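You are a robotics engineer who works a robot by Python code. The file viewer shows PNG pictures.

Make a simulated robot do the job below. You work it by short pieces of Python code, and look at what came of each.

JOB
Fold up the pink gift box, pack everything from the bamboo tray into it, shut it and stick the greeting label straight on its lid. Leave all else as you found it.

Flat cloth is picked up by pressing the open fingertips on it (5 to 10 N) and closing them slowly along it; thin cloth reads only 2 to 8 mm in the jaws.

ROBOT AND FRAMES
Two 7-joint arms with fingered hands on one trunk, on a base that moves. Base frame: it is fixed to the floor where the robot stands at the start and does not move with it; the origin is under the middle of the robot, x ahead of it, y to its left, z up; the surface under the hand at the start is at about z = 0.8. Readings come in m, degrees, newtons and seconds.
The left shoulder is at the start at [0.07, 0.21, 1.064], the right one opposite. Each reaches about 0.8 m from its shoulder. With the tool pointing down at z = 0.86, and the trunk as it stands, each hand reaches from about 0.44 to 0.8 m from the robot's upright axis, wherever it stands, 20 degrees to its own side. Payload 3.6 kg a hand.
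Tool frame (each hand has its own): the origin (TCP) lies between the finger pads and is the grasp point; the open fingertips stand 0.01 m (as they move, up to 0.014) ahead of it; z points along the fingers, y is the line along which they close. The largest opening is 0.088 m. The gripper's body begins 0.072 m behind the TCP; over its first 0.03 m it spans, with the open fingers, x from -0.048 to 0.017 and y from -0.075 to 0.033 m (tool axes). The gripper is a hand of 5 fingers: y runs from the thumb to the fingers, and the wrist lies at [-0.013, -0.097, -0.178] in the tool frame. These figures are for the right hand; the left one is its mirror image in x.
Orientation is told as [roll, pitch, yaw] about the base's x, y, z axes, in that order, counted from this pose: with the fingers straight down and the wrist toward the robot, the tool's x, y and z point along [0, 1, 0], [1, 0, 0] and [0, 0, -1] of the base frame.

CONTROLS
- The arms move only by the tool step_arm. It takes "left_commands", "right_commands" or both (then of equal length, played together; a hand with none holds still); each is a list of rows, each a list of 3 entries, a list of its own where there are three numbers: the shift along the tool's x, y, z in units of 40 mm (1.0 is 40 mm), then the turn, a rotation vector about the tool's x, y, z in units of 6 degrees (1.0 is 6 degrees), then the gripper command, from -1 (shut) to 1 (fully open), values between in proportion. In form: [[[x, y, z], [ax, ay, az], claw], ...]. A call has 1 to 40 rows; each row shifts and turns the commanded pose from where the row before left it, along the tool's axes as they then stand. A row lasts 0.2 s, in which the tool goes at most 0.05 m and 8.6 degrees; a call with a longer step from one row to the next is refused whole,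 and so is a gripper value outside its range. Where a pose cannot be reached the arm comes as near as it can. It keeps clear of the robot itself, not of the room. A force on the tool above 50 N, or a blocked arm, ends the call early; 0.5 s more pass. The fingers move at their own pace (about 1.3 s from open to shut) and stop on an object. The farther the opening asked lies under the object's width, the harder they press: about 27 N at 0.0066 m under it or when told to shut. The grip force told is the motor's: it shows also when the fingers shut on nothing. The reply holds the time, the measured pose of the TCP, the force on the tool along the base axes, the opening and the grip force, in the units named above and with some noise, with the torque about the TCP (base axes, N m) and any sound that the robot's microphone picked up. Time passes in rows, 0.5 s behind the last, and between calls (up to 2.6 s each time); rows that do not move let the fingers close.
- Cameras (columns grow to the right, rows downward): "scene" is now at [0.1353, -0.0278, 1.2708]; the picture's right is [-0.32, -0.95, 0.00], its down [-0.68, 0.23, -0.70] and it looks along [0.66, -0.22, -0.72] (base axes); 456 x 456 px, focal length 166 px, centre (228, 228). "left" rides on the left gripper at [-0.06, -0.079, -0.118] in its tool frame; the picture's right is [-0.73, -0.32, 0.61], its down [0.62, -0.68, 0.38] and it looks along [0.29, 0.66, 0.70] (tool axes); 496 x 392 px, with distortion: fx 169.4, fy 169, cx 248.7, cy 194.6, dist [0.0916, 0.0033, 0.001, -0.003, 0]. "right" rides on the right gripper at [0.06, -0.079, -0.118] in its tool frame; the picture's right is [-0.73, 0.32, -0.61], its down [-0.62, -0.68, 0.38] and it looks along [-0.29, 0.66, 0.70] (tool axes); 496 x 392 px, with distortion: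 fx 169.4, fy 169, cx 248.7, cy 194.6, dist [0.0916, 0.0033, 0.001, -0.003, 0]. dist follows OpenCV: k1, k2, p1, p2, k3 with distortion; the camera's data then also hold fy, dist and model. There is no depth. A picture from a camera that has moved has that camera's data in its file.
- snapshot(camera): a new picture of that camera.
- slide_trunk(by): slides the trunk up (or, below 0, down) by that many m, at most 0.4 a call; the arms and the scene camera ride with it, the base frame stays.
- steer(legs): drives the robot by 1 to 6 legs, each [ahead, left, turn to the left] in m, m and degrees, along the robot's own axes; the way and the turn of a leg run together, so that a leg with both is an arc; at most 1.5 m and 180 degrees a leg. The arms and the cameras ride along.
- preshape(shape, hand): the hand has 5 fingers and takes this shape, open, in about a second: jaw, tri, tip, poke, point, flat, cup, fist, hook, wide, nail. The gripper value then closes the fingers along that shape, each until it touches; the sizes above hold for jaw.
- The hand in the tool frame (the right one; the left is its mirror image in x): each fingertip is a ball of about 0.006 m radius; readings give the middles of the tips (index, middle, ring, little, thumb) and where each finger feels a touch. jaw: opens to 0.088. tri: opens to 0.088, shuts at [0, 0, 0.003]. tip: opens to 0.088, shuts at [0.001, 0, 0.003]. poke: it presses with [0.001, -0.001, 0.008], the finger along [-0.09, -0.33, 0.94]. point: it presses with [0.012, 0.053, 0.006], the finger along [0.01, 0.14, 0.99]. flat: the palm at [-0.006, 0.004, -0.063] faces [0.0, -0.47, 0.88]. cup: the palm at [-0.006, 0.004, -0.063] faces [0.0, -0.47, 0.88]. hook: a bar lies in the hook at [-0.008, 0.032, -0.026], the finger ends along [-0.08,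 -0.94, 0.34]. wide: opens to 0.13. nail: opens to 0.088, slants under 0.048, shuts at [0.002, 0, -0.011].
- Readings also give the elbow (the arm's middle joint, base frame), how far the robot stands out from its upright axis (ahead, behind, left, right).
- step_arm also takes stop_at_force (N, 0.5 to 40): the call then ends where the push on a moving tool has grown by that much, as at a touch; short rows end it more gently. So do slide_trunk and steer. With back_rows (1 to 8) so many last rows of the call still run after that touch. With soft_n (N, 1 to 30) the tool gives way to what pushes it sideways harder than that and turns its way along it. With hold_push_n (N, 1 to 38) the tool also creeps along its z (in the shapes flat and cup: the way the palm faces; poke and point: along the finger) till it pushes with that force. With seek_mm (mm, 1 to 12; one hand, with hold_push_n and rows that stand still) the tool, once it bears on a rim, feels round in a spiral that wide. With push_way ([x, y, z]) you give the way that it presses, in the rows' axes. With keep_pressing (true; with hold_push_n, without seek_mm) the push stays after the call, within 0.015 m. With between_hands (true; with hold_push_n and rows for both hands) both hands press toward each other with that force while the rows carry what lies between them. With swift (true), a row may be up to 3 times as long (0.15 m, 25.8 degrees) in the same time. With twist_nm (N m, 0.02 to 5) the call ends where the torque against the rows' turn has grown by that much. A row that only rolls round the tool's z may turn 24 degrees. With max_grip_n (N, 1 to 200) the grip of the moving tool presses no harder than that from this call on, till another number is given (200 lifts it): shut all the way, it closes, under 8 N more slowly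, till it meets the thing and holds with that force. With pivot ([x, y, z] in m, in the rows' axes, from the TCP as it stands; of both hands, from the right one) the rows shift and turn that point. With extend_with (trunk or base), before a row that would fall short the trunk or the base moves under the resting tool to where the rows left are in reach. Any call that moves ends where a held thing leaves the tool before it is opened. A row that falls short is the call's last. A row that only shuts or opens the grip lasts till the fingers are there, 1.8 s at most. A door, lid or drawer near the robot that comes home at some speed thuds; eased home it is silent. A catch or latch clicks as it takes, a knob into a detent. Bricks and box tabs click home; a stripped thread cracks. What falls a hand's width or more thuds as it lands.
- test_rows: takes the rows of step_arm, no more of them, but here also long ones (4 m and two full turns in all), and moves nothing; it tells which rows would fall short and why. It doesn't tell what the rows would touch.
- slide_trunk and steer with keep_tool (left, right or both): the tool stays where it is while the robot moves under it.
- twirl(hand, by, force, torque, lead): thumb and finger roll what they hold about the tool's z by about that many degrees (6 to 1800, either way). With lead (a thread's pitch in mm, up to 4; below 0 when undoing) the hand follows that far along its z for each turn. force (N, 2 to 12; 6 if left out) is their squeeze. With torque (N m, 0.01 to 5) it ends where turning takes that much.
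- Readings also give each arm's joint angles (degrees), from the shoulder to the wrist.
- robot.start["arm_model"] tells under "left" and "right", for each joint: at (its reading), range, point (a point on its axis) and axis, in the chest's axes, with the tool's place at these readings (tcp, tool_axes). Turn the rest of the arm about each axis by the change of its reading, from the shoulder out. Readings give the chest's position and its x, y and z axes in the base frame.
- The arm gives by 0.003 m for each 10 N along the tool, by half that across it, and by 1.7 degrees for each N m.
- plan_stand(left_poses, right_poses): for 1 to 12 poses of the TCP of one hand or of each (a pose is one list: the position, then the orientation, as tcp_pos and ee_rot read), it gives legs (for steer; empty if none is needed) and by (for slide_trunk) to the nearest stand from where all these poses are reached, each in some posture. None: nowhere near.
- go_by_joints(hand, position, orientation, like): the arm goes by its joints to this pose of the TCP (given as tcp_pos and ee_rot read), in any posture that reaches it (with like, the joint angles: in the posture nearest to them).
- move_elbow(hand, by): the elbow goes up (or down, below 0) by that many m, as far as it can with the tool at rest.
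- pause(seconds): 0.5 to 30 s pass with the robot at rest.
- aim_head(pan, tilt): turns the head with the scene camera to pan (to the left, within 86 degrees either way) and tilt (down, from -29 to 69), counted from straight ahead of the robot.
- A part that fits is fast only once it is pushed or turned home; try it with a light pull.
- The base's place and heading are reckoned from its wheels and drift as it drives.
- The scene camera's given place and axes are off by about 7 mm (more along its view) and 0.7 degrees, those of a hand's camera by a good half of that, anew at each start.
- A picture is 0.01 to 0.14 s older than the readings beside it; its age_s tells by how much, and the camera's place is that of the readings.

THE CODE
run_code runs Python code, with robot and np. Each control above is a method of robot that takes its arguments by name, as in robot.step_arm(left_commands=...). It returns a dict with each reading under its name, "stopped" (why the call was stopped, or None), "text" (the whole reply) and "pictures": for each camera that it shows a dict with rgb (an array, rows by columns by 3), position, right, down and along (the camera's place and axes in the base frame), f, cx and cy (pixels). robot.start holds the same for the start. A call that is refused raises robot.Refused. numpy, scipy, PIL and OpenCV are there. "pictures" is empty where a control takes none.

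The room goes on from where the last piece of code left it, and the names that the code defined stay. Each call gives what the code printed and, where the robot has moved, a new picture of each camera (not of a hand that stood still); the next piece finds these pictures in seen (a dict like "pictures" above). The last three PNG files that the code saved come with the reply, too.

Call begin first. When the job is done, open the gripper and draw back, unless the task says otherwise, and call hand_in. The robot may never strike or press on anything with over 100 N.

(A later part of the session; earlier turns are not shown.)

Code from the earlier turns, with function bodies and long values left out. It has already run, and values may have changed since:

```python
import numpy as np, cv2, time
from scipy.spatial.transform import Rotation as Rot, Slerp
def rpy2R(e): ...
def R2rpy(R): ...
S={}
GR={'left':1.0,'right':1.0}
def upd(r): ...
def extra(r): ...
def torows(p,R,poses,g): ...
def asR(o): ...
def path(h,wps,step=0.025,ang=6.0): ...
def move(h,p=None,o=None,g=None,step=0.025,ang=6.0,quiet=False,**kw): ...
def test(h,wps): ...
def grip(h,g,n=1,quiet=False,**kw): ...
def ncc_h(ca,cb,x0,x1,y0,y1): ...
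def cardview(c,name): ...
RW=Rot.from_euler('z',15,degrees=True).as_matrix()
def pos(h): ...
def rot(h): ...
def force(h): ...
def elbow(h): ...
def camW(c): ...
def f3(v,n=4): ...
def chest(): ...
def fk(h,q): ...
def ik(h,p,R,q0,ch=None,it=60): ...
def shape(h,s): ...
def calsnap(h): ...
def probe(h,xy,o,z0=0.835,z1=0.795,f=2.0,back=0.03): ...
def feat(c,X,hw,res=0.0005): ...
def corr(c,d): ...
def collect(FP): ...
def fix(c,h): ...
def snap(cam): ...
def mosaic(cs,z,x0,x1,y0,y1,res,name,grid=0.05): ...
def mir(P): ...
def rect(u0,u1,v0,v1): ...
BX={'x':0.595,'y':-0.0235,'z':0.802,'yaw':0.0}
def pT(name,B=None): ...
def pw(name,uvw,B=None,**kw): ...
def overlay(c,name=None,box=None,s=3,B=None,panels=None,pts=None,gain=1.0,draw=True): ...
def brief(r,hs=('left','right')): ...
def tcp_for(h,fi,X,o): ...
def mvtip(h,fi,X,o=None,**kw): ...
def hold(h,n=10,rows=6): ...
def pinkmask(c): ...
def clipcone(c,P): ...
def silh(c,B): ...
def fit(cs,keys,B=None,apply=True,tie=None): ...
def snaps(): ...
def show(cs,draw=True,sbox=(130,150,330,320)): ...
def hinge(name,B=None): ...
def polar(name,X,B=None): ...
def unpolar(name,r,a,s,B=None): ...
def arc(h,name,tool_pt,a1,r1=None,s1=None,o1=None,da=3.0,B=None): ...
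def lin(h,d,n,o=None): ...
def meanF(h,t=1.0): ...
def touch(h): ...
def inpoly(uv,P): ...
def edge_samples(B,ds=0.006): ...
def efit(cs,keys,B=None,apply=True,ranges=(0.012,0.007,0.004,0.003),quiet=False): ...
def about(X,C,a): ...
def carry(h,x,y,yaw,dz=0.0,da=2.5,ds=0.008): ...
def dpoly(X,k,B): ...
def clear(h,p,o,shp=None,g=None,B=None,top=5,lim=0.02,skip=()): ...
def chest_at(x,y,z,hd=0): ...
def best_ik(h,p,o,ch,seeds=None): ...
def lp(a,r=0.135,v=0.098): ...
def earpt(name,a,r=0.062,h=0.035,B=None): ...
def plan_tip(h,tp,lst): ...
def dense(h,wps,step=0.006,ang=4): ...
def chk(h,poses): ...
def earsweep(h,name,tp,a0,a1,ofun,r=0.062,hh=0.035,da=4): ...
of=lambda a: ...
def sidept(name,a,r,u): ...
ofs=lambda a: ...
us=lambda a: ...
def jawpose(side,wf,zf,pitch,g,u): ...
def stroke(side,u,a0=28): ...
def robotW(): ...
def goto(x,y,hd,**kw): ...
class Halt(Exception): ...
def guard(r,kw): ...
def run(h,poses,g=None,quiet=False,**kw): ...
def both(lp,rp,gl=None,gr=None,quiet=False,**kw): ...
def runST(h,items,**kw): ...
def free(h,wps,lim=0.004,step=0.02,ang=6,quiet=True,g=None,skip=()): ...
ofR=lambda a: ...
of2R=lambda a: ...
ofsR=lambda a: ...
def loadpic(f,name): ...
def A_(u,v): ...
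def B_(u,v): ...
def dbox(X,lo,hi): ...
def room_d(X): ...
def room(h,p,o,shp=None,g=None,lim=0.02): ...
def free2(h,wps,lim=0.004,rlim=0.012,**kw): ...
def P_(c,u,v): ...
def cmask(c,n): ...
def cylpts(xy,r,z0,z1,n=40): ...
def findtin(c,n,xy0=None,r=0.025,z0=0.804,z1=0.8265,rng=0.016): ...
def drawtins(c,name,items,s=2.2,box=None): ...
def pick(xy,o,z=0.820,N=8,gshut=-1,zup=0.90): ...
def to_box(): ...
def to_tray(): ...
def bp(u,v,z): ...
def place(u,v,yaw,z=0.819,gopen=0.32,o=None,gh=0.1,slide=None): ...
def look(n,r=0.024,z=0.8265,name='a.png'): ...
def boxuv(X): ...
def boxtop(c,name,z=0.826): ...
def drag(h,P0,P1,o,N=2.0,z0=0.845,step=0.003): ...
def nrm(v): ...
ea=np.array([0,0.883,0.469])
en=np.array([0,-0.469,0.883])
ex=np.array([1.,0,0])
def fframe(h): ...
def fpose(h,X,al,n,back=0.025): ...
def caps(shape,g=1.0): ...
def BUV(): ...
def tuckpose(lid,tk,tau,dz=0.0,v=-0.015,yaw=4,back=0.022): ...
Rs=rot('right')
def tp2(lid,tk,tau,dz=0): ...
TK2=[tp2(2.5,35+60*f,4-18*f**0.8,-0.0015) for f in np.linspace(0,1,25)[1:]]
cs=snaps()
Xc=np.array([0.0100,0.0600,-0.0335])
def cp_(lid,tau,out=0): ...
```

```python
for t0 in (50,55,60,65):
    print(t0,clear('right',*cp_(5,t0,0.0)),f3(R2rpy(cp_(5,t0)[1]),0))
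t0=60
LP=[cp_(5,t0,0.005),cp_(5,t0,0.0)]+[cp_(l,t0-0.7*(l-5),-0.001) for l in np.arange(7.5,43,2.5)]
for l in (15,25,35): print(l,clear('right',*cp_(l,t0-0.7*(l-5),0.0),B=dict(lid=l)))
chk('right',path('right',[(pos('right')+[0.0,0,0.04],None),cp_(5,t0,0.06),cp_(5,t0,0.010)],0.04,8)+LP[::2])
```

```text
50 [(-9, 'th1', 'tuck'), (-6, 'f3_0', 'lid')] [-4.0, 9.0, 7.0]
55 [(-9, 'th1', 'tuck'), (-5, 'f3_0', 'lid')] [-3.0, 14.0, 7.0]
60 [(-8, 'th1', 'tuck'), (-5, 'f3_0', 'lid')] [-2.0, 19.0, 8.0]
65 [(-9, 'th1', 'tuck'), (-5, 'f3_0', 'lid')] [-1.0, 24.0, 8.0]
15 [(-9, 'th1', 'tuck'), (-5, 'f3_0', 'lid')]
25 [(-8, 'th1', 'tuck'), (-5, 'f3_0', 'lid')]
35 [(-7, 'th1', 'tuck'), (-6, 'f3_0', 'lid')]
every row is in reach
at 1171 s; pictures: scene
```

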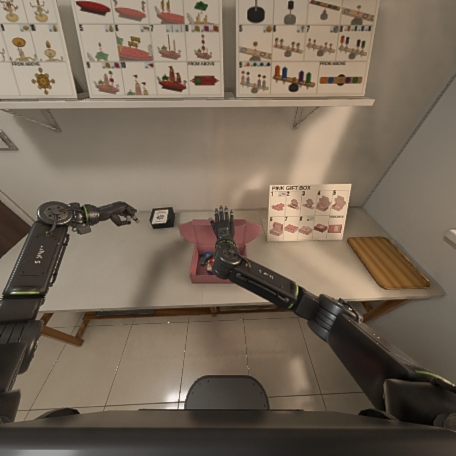

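```python
tipM=np.array([-0.0087,0.0853,-0.011])
def cp_(lid,out=0,pit=None):
    pit=18-0.7*(lid-5) if pit is None else pit
    R=rpy2R([10,pit,BX['yaw']]); X=pw('lid',[0.304,-0.02,-0.009-out],lid=lid)
    return X-R@tipM,R
for l in (5,15,25,35,42): print(l,clear('right',*cp_(l),B=dict(lid=l))[:3],f3(cp_(l)[0],3))
p,R=cp_(5,0.008)
LP=[cp_(5,0.004),cp_(5,0.0)]+[cp_(l,-0.001) for l in np.arange(7.5,43,2.5)]
chk('right',path('right',[(pos('right')+[0.0,0,0.04],None),(p+[0,0,0.05],R),(p,R)],0.04,8)+LP[::2])
```

```text
5 [(-5, 'f2_0', 'lid'), (-5, 'f3_0', 'tuck')] [0.547, -0.057, 1.046]
15 [(-7, 'f3_0', 'tuck'), (-5, 'f2_0', 'lid')] [0.52, -0.055, 1.035]
25 [(-8, 'f3_0', 'tuck'), (-5, 'f2_0', 'lid')] [0.495, -0.054, 1.02]
35 [(-7, 'f3_0', 'tuck'), (-5, 'f2_0', 'lid')] [0.472, -0.053, 1.0]
42 [(-6, 'f3_0', 'tuck'), (-5, 'f2_0', 'lid')] [0.458, -0.052, 0.984]
right hand would fall short: row 5, 6, 7, 8, 9 (row 5: the arm would meet the robot's body; short by 0.002 m and 8.0 degrees; another posture of the arm reaches the last pose; with extend_with the robot looks for a place from which the rows are in reach)
at 1171 s; pictures: scene
```

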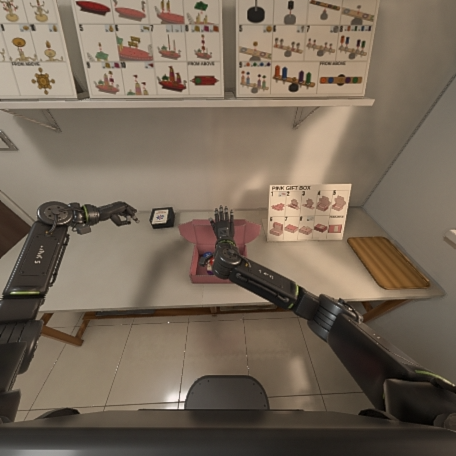

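```python
free2('right',[(pos('right')+[-0.02,-0.03,0.07],None),(np.array([0.56,-0.12,1.11]),[0,-10,15])])
shape('right','jaw')
tipM=np.array([-0.009,0.05,0.003])
def cp_(lid,out=0,pit=None):
    pit=6-0.4*(lid-5) if pit is None else pit
    R=rpy2R([-4,pit,BX['yaw']+5]); X=pw('lid',[0.302,-0.04,-0.009-out],lid=lid)
    return X-R@tipM,R
for l in (5,15,25,35,42): print(l,clear('right',*cp_(l),B=dict(lid=l))[:3],f3(cp_(l)[0],3))
p,R=cp_(5,0.008)
LP=[cp_(5,0.004),cp_(5,0.0)]+[cp_(l,-0.001) for l in np.arange(7.5,43,2.5)]
chk('right',path('right',[(p+[0,0,0.05],R),(p,R)],0.04,8)+LP[::2])
```

```text
5 [(-3, 'f0_1', 'lid'), (-2, 'f0_1', 'tuck')] [0.58, -0.084, 1.034]
15 [(-2, 'f0_1', 'lid'), (0, 'f0_1', 'tuck')] [0.554, -0.083, 1.03]
25 [(-3, 'f0_1', 'lid'), (0, 'f0_1', 'tuck')] [0.529, -0.082, 1.022]
35 [(-3, 'f0_1', 'lid'), (1, 'f0_1', 'tuck')] [0.505, -0.08, 1.009]
42 [(-3, 'f0_1', 'lid'), (1, 'f0_1', 'tuck')] [0.49, -0.079, 0.998]
every row is in reach
at 1175 s; pictures: scene, right
```

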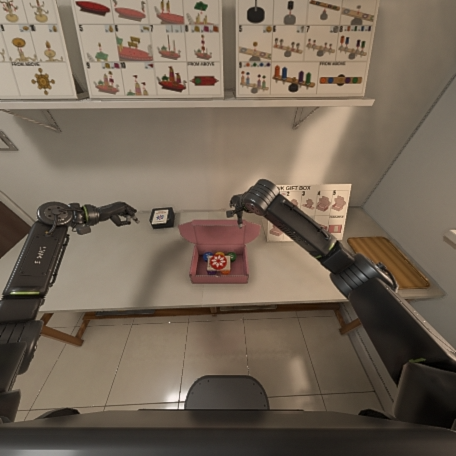

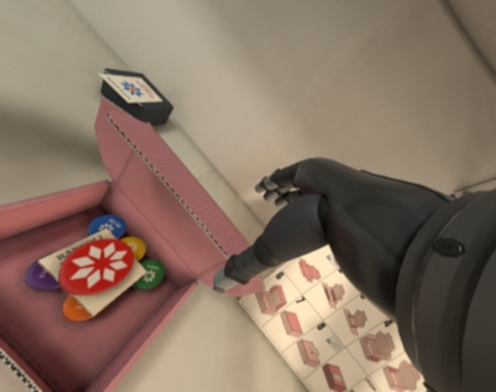

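```python
def cp_(lid,out=0,pit=None):
    pit=6-0.4*(lid-5) if pit is None else pit
    R=rpy2R([-4,pit,BX['yaw']+5]); X=pw('lid',[0.302,-0.005,-0.009-out],lid=lid)
    return X-R@tipM,R
p,R=cp_(5,0.008)
LP=[cp_(5,0.004),cp_(5,0.0)]+[cp_(l,-0.001) for l in np.arange(7.5,43,2.5)]
free2('right',[(p+[0,0,0.06],R),(p,R)],lim=0.001)
chk('right',LP)
r=run('right',LP[:9]); r=upd(robot.pause(seconds=1)); print(f3(meanF('right'),2))
r=run('right',LP[9:]); r=upd(robot.pause(seconds=1)); print(f3(meanF('right'),2))
cs=snaps(); BX.update(lid=40); fit(cs,['lid','tuck']); efit(cs,['x','y','yaw','B','lid','tuck']); show(cs[1:],sbox=(130,150,330,320))
```

```text
Traceback (most recent call last):
  File "code147", line 7, in <module>
    free2('right',[(p+[0,0,0.06],R),(p,R)],lim=0.001)
    ~~~~~^^^^^^^^^^^^^^^^^^^^^^^^^^^^^^^^^^^^^^^^^^^^
  File "code101", line 22, in free2
    return free(h,wps,lim,**kw)
  File "code66", line 5, in free
    if bad: raise Halt('clearance '+str(bad[:6]))
            ^^^^^^^^^^^^^^^^^^^^^^^^^^^^^^^^^^^^^
Halt: clearance [(17, (0, 'th1', 'tuck'))]
at 1175 s; pictures: none, as the robot has not moved
```

```python
def cp_(lid,out=0,pit=None):
    pit=11-0.5*(lid-5) if pit is None else pit
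    R=rpy2R([-4,pit,BX['yaw']+5]); X=pw('lid',[0.302,-0.005,-0.009-out],lid=lid)
    return X-R@tipM,R
p,R=cp_(5,0.005)
LP=[cp_(5,0.0)]+[cp_(l,-0.001) for l in np.arange(7.5,43,2.5)]
free2('right',[(p+[0,0,0.06],R),(p,R)],lim=0.0)
chk('right',LP)
r=run('right',LP[:8]); r=upd(robot.pause(seconds=1)); print(f3(meanF('right'),2))
r=run('right',LP[8:]); r=upd(robot.pause(seconds=1)); print(f3(meanF('right'),2))
cs=snaps(); BX.update(lid=40); fit(cs,['lid','tuck']); efit(cs,['x','y','yaw','B','lid','tuck']); show(cs[1:],sbox=(130,150,330,320))
```

```text
every row is in reach
R p [0.5351, -0.0474, 1.0274] r [-4.3, 2.5, 1.9] F [1.4, -0.0, -0.1] gap 0.0799 q [86, 11, -100, 84, 51, -72, 77] el [0.32, -0.31, 1.27]
   >> ['right_touch: [[0.0057, 0.039, 0.0055], -, -, -, -]']
[1.25, 0.33, 0.25]
R p [0.4945, -0.0443, 0.9978] r [-3.5, -7.9, 1.4] F [1.5, -0.0, 1.8] gap 0.0793 q [86, 13, -110, 99, 35, -75, 98] el [0.32, -0.32, 1.26]
   >> ['right_touch: [[0.0049, 0.0377, 0.0054], -, -, -, -]']
[1.41, 0.45, 1.49]
fit {'lid': 43.8, 'tuck': 58.6} 16200 -> 13310
efit x=0.5368 y=-0.0458 yaw=-2.8(0.1) B=90.8(0.4) lid=35.3(0.6) tuck=67.9(0.8) n 706 med 0.54
at 1186 s; pictures: scene, right, l.png, r.png
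```

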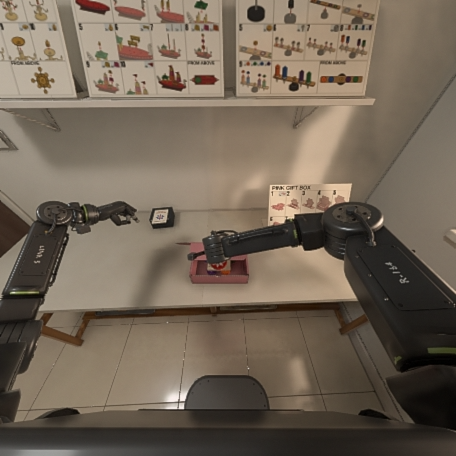

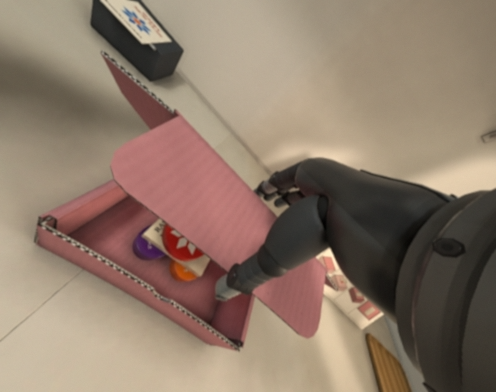

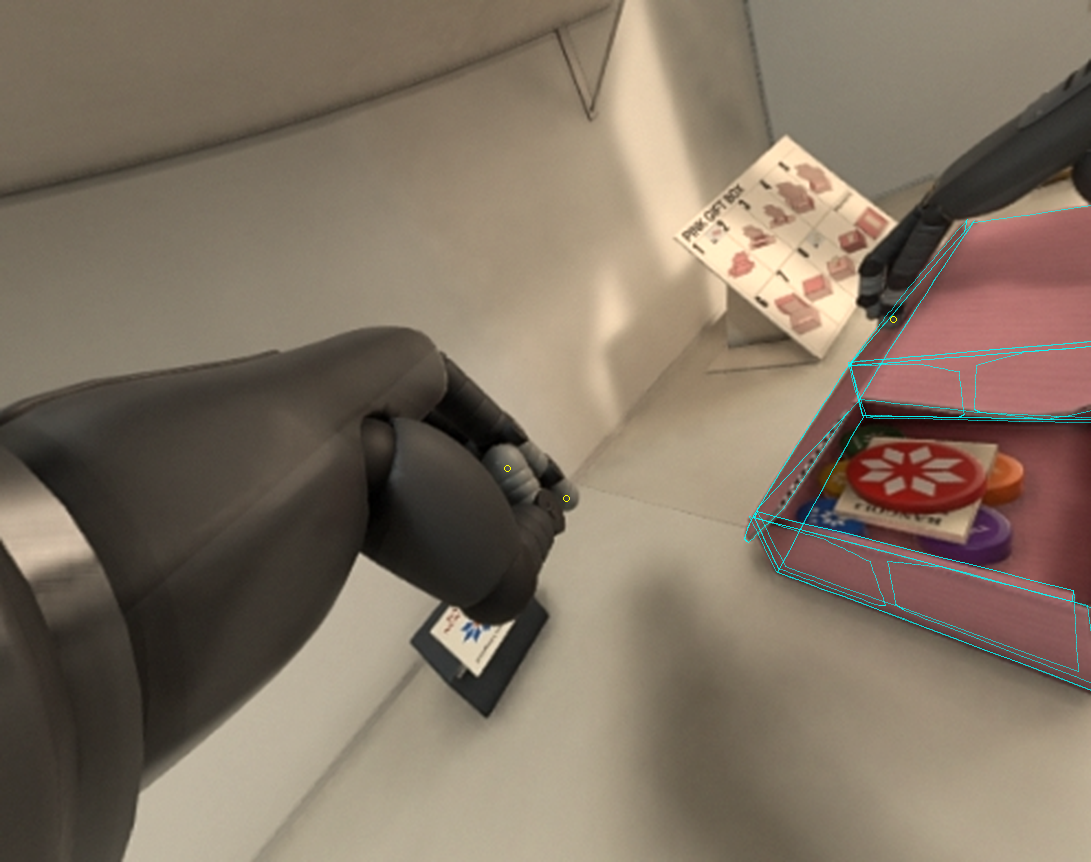

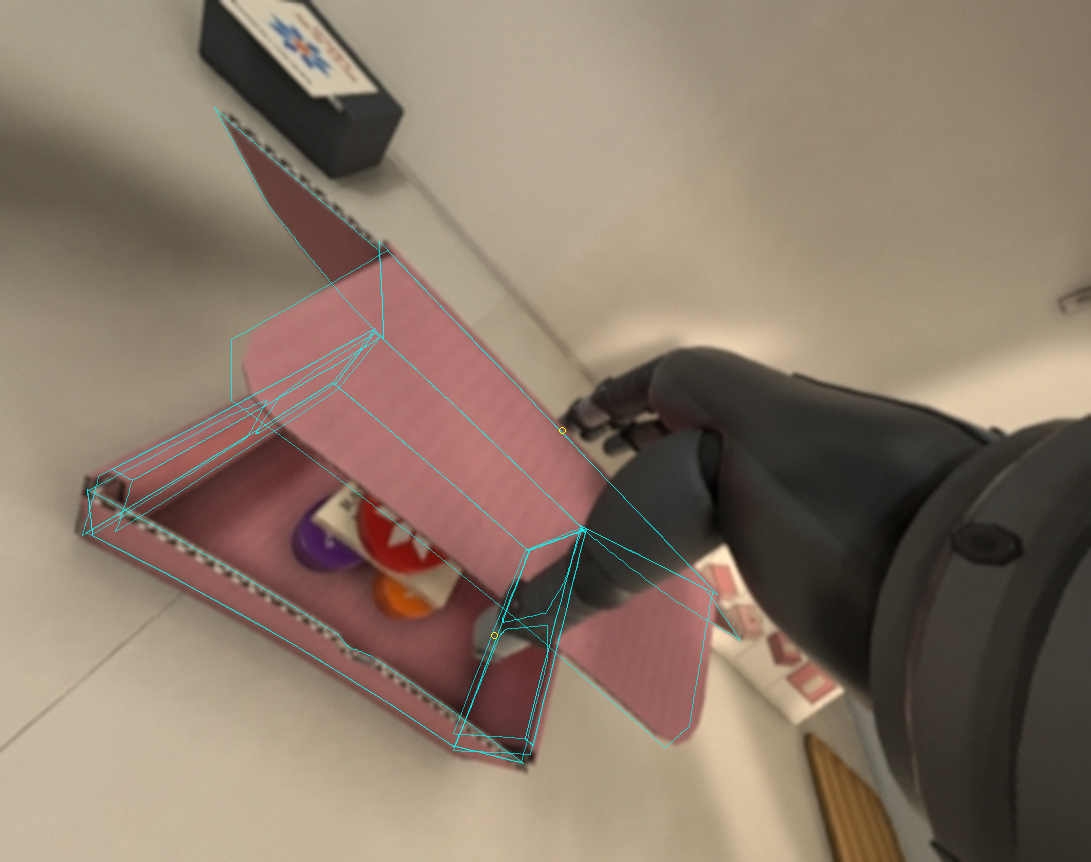

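```python
BX.update(B=84.7)
LP2=[cp_(l,-0.001) for l in (45,47.5,49)]
r=run('right',LP2); r=upd(robot.pause(seconds=1.5)); print(f3(meanF('right'),2))
r=run('right',[cp_(l,-0.001) for l in np.arange(46,12,-3.5)]+[cp_(8,0.002),cp_(5,0.004)],quiet=True)
move('right',pos('right')+[0,0,0.06],None,step=0.012,quiet=True)
free2('right',[(np.array([0.50,-0.25,1.10]),[0,-20,20])])
cs=snaps(); BX.update(lid=10,B=86); fit(cs,['lid','tuck']); efit(cs,['x','y','yaw','B','lid','tuck']); show(cs,sbox=(130,150,330,320))
```

```text
R p [0.4762, -0.0428, 0.9843] r [-4.1, -11.5, 2.3] F [2.4, 0.8, 1.7] gap 0.0802 q [84, 12, -112, 103, 28, -78, 102] el [0.32, -0.32, 1.25]
   >> ['right_touch: [[0.0051, 0.0356, 0.0067], -, -, -, -]']
[0.79, 0.31, 0.91]
fit {'lid': 19.0, 'tuck': 59.7} 20953 -> 13839
efit x=0.5353 y=-0.0472 yaw=-2.7(0.1) B=84.3(0.4) lid=21.1(0.5) tuck=62.1(0.4) n 1125 med 0.57
at 1201 s; pictures: scene, right, s.png, l.png, r.png
```

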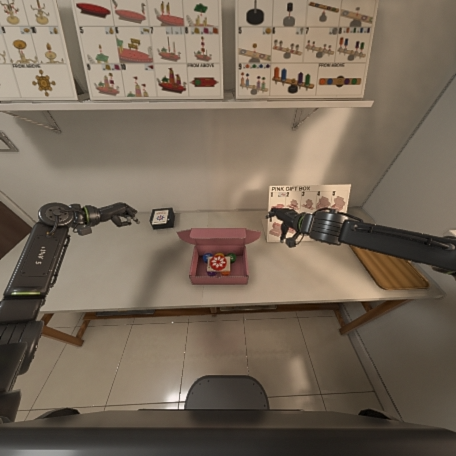

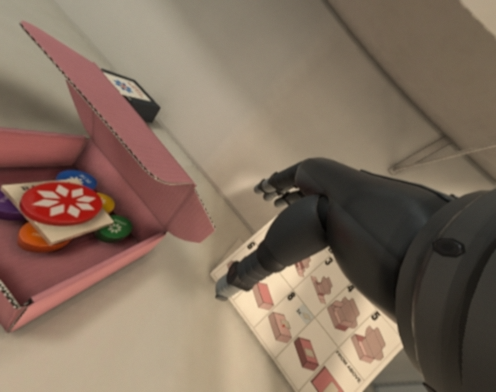

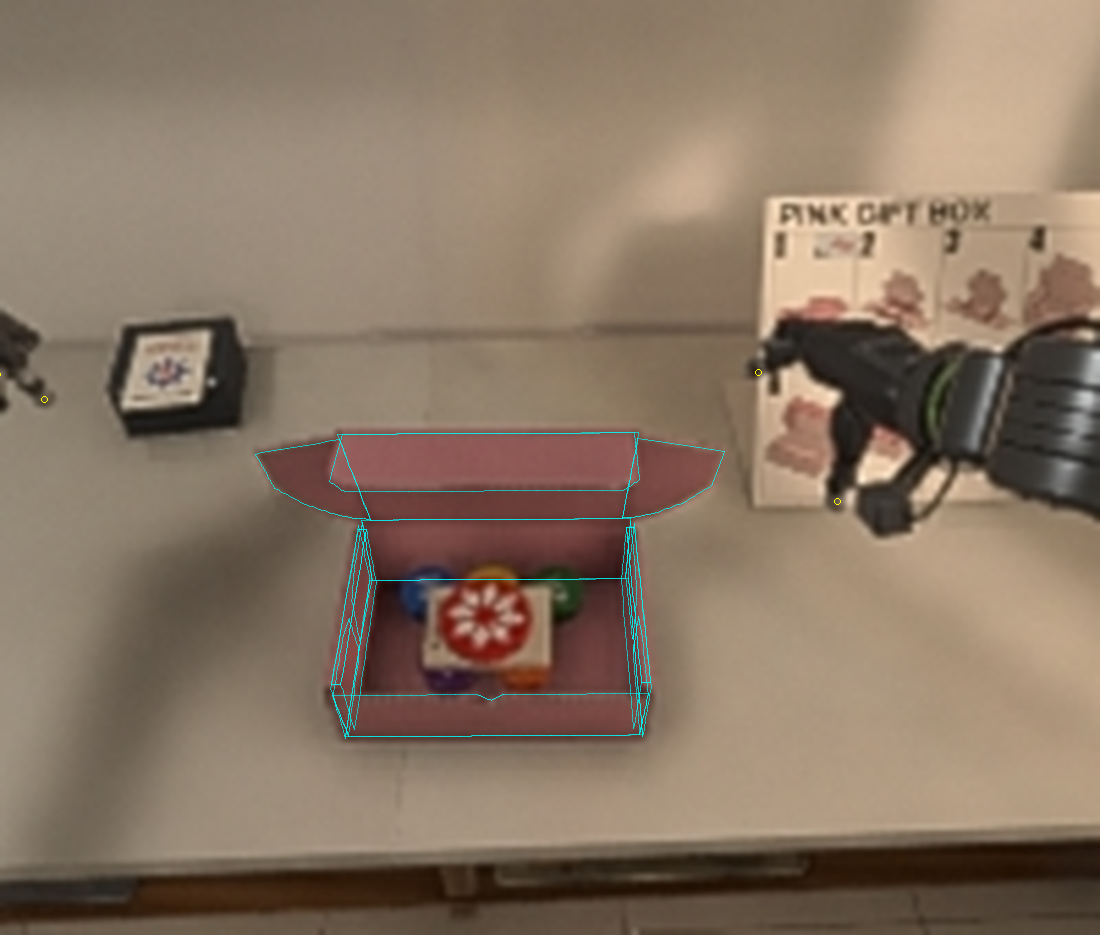

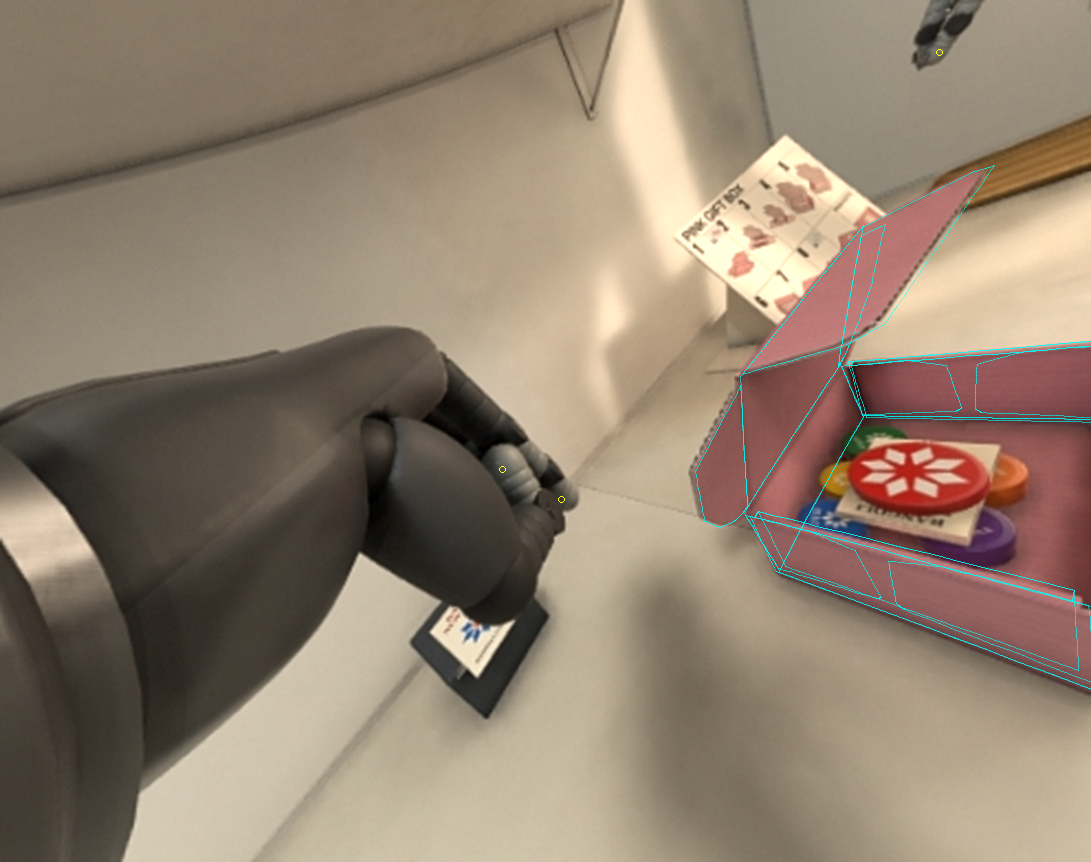

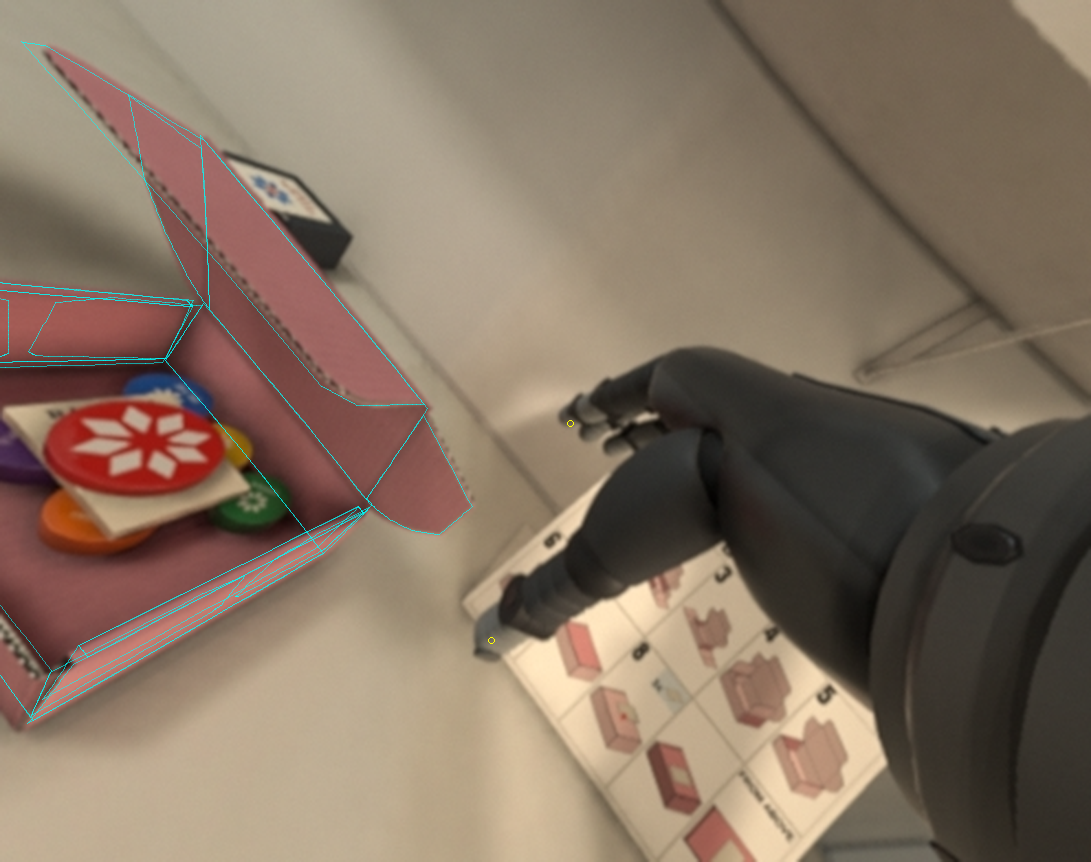

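```python
def hframe(h):
    sx=np.array([1 if h=='right' else -1,1,1]); n=nrm(en+0.2*ex); return ea*sx,n*sx,sx
XC=np.array([0.010,0.060,-0.0322])      # index pad, unloaded
XM=np.array([-0.0087,0.0853,-0.011])+0.006*en   # middle fingertip pad
def sidepose(h,X,Xt,tau,dip):
    # flat hand beside the box: tool point Xt at X, toe-in tau, fingers dipping by dip
    U,V,Z=BUV(); s=1 if h=='left' else -1; a_,n_,sx=hframe(h); t,d=np.radians(tau),np.radians(dip)
    f=U*np.cos(d)-Z*np.sin(d); inw=-s*V
    al=f*np.cos(t)+inw*np.sin(t); n=inw*np.cos(t)-f*np.sin(t)
    R=np.c_[al,n,np.cross(al,n)]@np.c_[a_,n_,np.cross(a_,n_)].T
    return np.asarray(X)-R@(Xt*sx),R
def edgepose(h,lid,phi,tau,pre=0.0,s_=0.108):
    U,V,Z=BUV(); s=1 if h=='left' else -1; k='dL' if s==1 else 'dR'
    X=pw(k,[0.157+s_,s*0.180,-0.002],lid=lid,**{k:phi})-s*V*pre
    dip=10-(BX['B']+lid-90)
    return sidepose(h,X,XC,tau,dip)
keys=[(21,0,12,-0.03),(21,0,12,0),(26,6,12,0.002),(16,30,2,0.003),(10,60,-8,0.002),(8,80,-16,0.001)]
for h in ('left','right'):
    for k in keys:
        p,R=edgepose(h,*k); B=dict(lid=k[0],dL=k[1],dR=k[1])
        print(h,k,f3(p,3),f3(R2rpy(R),0),clear(h,p,R,'flat',1,B=B)[:3],room(h,p,R,'flat',1,lim=0.04))
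ch=chest(); print(ch[0])
for k in (keys[0],keys[-1]):
    p,R=edgepose('right',*k)
    for q0 in ([40,30,-60,100,30,-20,-60],[20,20,-20,110,80,0,0],[60,50,-80,110,50,-45,30],[10,20,-10,100,-60,0,90]):
        q,e,pts=ik('right',p,R,q0); print(f3(q,0),round(e,4),f3(pts[3],2),f3(pts[6],2))
print(S['right_joint angles'],S['left_joint angles'])
```

```text
left (21, 0, 12, -0.03) [0.556, 0.118, 0.961] [-81.0, -10.0, 13.0] [(18, 'f2_0', 'dL')] []
left (21, 0, 12, 0) [0.555, 0.088, 0.961] [-81.0, -10.0, 13.0] [(-8, 'f2_0', 'dL')] []
left (26, 6, 12, 0.002) [0.541, 0.086, 0.952] [-83.0, -15.0, 13.0] [(-8, 'f2_0', 'dL')] []
left (16, 30, 2, 0.003) [0.536, 0.07, 0.961] [-80.0, -6.0, 23.0] [(-8, 'f2_0', 'dL')] []
left (10, 60, -8, 0.002) [0.527, 0.041, 0.967] [-77.0, -1.0, 33.0] [(-7, 'f2_0', 'dL')] []
left (8, 80, -16, 0.001) [0.528, 0.016, 0.969] [-75.0, 0.0, 41.0] [(-5, 'f2_0', 'dL')] []
right (21, 0, 12, -0.03) [0.541, -0.213, 0.961] [81.0, -10.0, -18.0] [(18, 'f2_0', 'dR')] []
right (21, 0, 12, 0) [0.542, -0.183, 0.961] [81.0, -10.0, -18.0] [(-8, 'f2_0', 'dR')] []
right (26, 6, 12, 0.002) [0.529, -0.18, 0.952] [83.0, -15.0, -19.0] [(-8, 'f2_0', 'dR')] []
right (16, 30, 2, 0.003) [0.525, -0.163, 0.961] [80.0, -6.0, -28.0] [(-8, 'f2_0', 'dR')] []
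right (10, 60, -8, 0.002) [0.519, -0.134, 0.967] [77.0, -1.0, -38.0] [(-7, 'f2_0', 'dR')] []
right (8, 80, -16, 0.001) [0.523, -0.109, 0.969] [75.0, 0.0, -46.0] [(-5, 'f2_0', 'dR')] []
[-0.03669154 -0.04813669  1.3005    ]
[52.0, 43.0, -97.0, 73.0, 73.0, 38.0, 73.0] 0.0 [0.2, -0.46, 1.15] [0.44, -0.32, 0.96]
[39.0, 42.0, -75.0, 73.0, 54.0, 29.0, 81.0] 0.0001 [0.17, -0.46, 1.12] [0.44, -0.32, 0.96]
[53.0, 43.0, -99.0, 73.0, 74.0, 39.0, 73.0] 0.0 [0.2, -0.46, 1.15] [0.44, -0.32, 0.96]
[18.0, 30.0, -34.0, 73.0, -19.0, 22.0, 130.0] 0.0 [0.12, -0.41, 1.05] [0.44, -0.32, 0.96]
[-3.0, -22.0, -1.0, 97.0, 13.0, -19.0, 45.0] 0.0001 [0.04, -0.15, 1.02] [0.38, -0.16, 0.99]
[-3.0, -22.0, -1.0, 97.0, 13.0, -19.0, 45.0] 0.0 [0.04, -0.15, 1.02] [0.38, -0.16, 0.99]
[1.0, -1.0, -21.0, 97.0, -30.0, -23.0, 111.0] 0.0001 [0.05, -0.25, 0.99] [0.38, -0.16, 0.99]
[1.0, 1.0, -23.0, 97.0, -32.0, -24.0, 116.0] 0.0001 [0.05, -0.26, 0.99] [0.38, -0.16, 0.99]
[87.1, 62.3, -99.1, 119.5, 34.2, -39.8, 61.6] [28.1, 44.1, -2.1, 84.9, -91.2, 67.1, 147.9]
at 1201 s; pictures: none, as the robot has not moved
```

```python
def gobj(h,p,o,like=None):
    R=RW.T@asR(o); kw=dict(like=list(map(float,like))) if like is not None else {}
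    r=upd(robot.go_by_joints(hand=h,position=(RW.T@np.asarray(p)).tolist(),orientation=R2rpy(R).tolist(),**kw)); brief(r,(h,)); return r
free2('left',[(np.array([0.44,0.36,1.12]),[-15,-25,-15])])
pL,RL=edgepose('left',21,0,12,-0.03); pR,RR=edgepose('right',21,0,12,-0.03)
gobj('left',np.array([0.43,0.33,1.10]),RL,like=[15,35,-30,95,-10,25,125])
shape('left','flat'); shape('right','flat')
free2('right',[(np.array([0.45,-0.30,1.06]),[40,-20,5]),(np.array([0.46,-0.28,1.0]),RR)])
brief(r,('right',)); print(S['right_joint angles'])
cs=snaps(); show(cs)
```

```text
L p [0.4302, 0.3294, 1.1001] r [-81.4, -10.6, 12.9] F [-0.8, 0.2, 0.6] gap 0.0003 q [-34, 67, 18, 92, -4, 44, 143] el [0.02, 0.44, 1.19]
R p [0.4588, -0.2812, 0.9982] r [81.7, -10.4, -18.8] F [0.8, -0.1, 0.0] gap 0.0 q [60, 63, -111, 95, 78, 45, 68] el [0.14, -0.53, 1.21]
   >> ['right_touch: [-, -, -, -, [0.0006, -0.0418, -0.0043]]']
[60.5, 63.0, -111.1, 95.2, 77.9, 44.7, 68.4]
at 1211 s; pictures: scene, right, left, s.png, l.png, r.png
```

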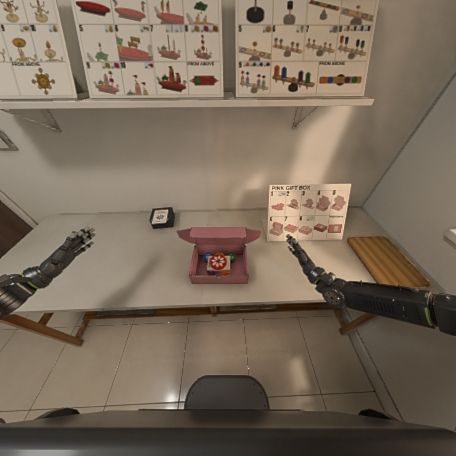

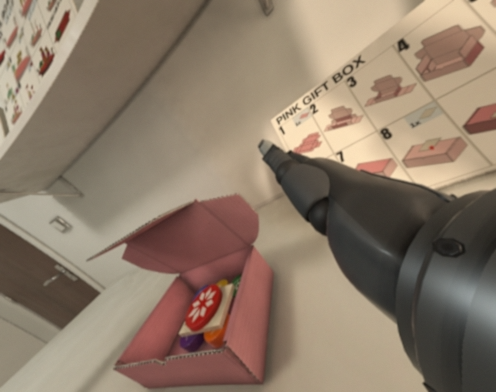

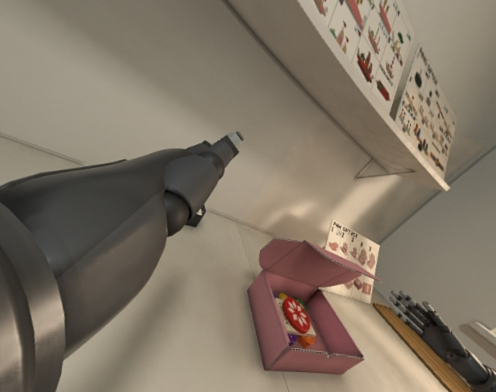

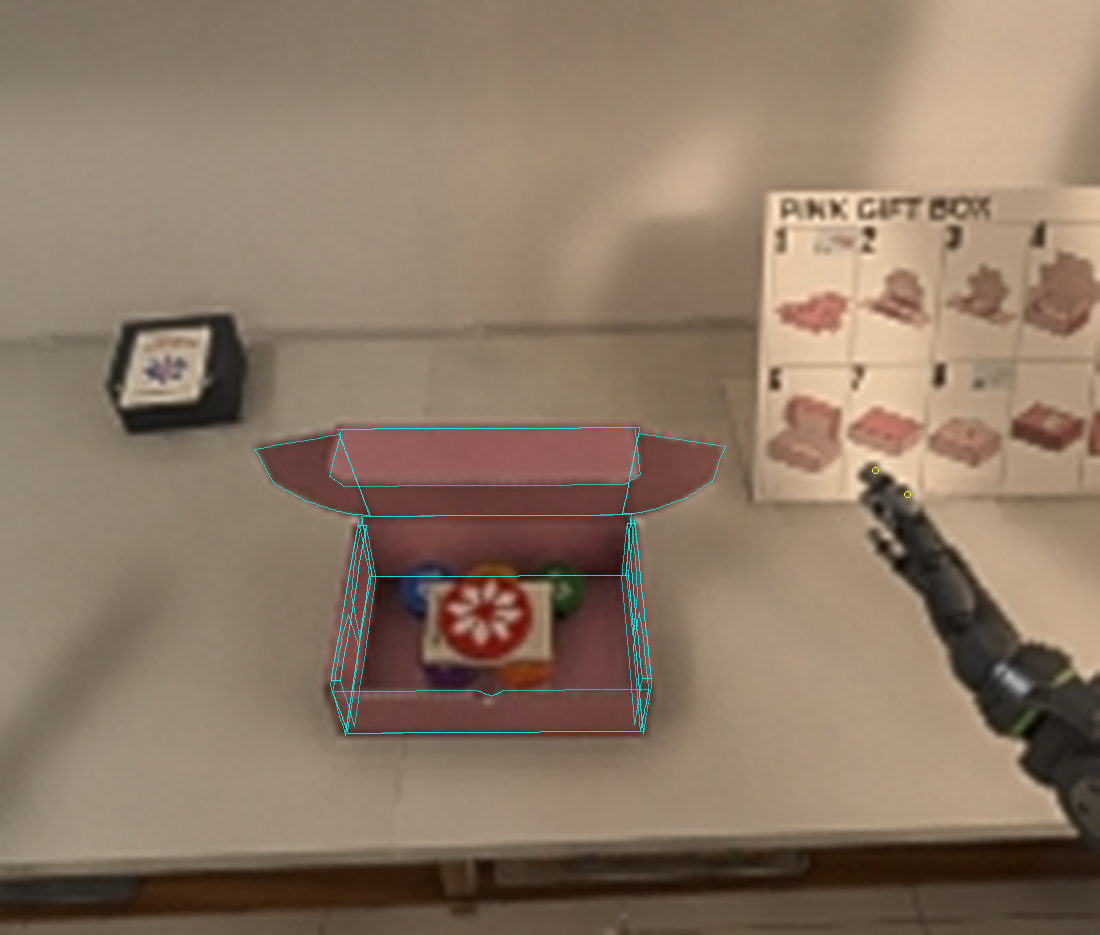

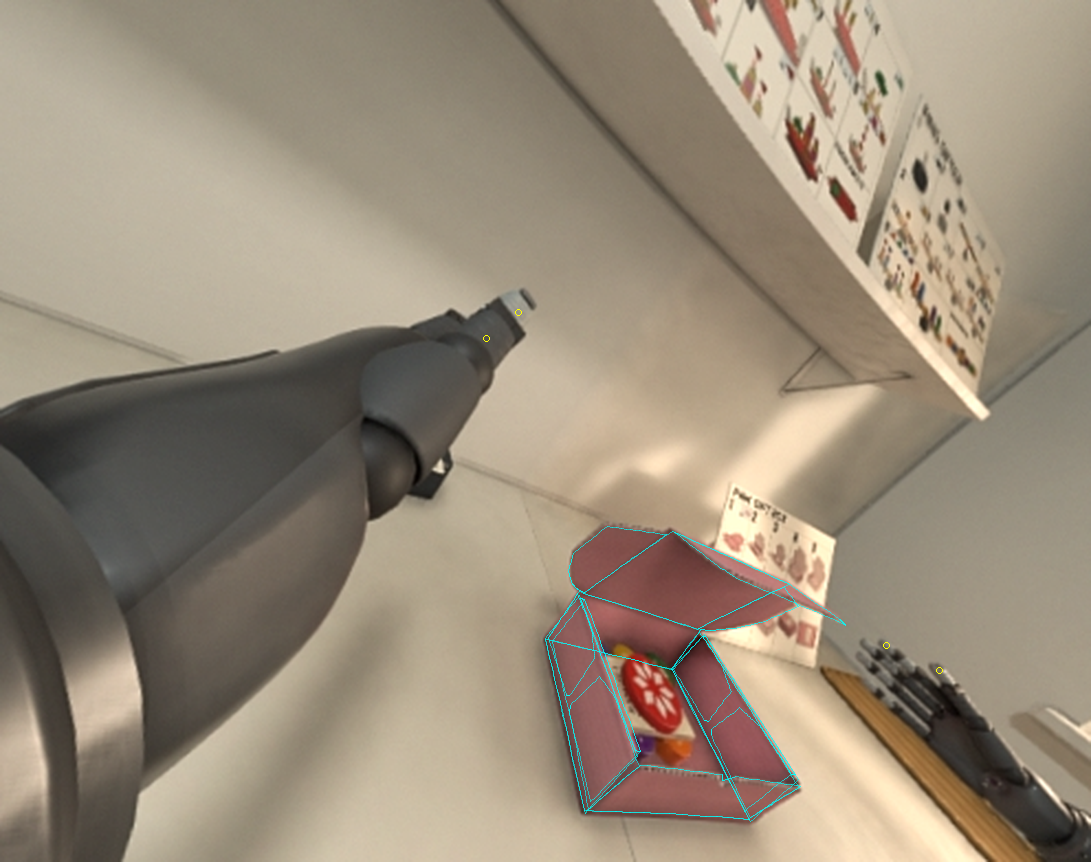

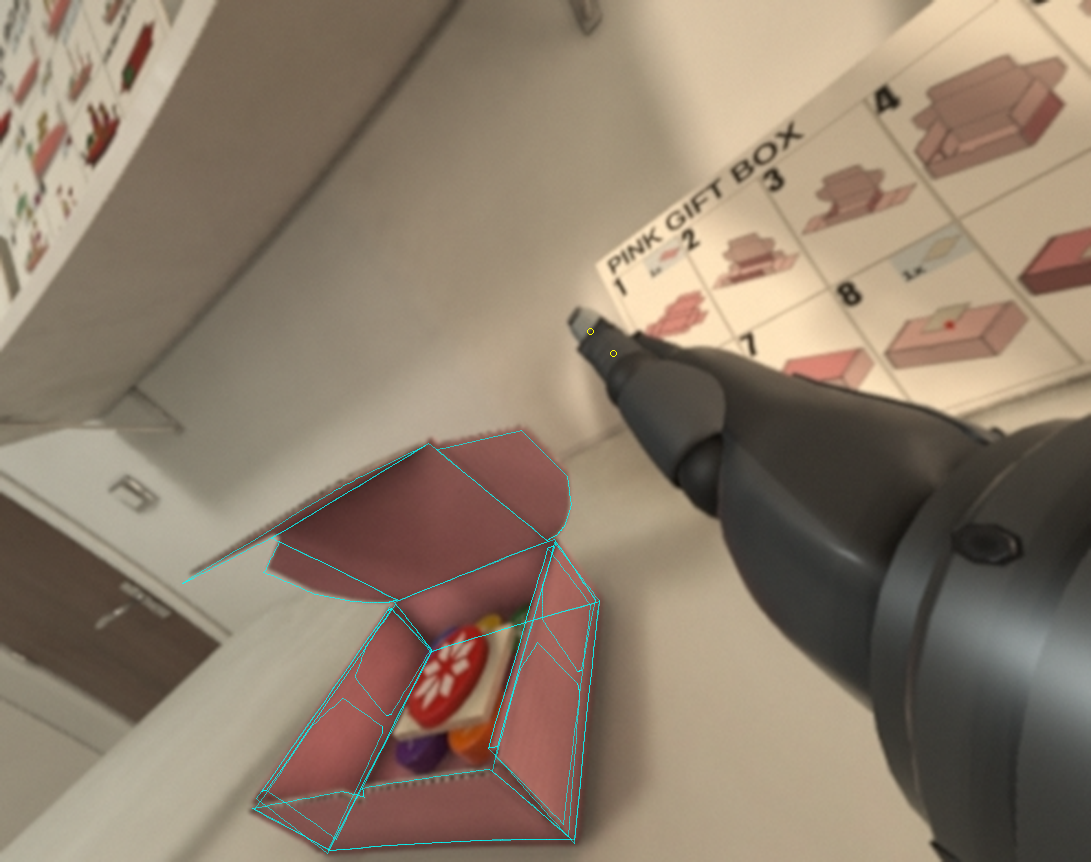

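```python
efit(cs,['x','y','yaw','B','lid','tuck'])
L0=BX['lid']
pL,RL=edgepose('left',L0,0,12,-0.025); pR,RR=edgepose('right',L0,0,12,-0.025)
free2('left',[(pL+[-0.05,0.06,0.03],RL),(pL,RL)]); free2('right',[(pR,RR)])
cs=snaps(); efit(cs,['x','y','yaw','B','lid','tuck','dL','dR']); show(cs)
L0=BX['lid']
def keypath(keys,ns):
    out=[]
    for a,b,n in zip(keys[:-1],keys[1:],ns):
        out+=[tuple(np.array(a,float)+(np.array(b,float)-np.array(a,float))*i/n) for i in range(1,n+1)]
    return out
KP=keypath([(L0,0,12,-0.025),(L0,0,12,-0.004),(L0,0,12,0.0),(L0+4,6,12,0.003),(L0-5,30,2,0.004),(10,60,-8,0.003),(8,80,-16,0.002)],[3,2,5,10,10,8])
def chk2(lp,rp):
    t=robot.test_rows(left_commands=torows(pos('left'),rot('left'),lp[:40],GR['left']),right_commands=torows(pos('right'),rot('right'),rp[:40],GR['right']))['text']; print(t[:330])
chk2([edgepose('left',*k) for k in KP],[edgepose('right',*k) for k in KP])
print(S['left_joint angles'],S['right_joint angles'])
```

```text
efit x=0.5354 y=-0.0472 yaw=-2.8(0.1) B=83.2(0.3) lid=22.3(0.5) tuck=64.3(0.6) n 1332 med 0.62
efit x=0.5350 y=-0.0479 yaw=-3.0(0.1) B=84.6(0.4) lid=20.1(0.5) tuck=64.8(0.3) dL=-1.1(0.6) dR=-0.1(0.6) n 1036 med 0.57
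every row is in reach
left fingertips at the last pose, as now bent (base frame): [[0.577, -0.072, 0.984], [0.583, -0.069, 0.964], [0.574, -0.064, 0.948], [0.55, -0.062, 0.931], [0.541, -0.076, 1.011]]
right fingertips at the last pose, as now bent (base frame): [[0.499, -0.32, 0.984], [0.501, -0.328, 0.965], [0.491, -0.325, 0.9
[17.3, 36.1, -30.7, 71.9, -17.7, 27.5, 132.3] [57.7, 42.1, -106.0, 75.0, 81.8, 41.7, 69.2]
at 1217 s; pictures: scene, right, left, s.png, l.png, r.png
```

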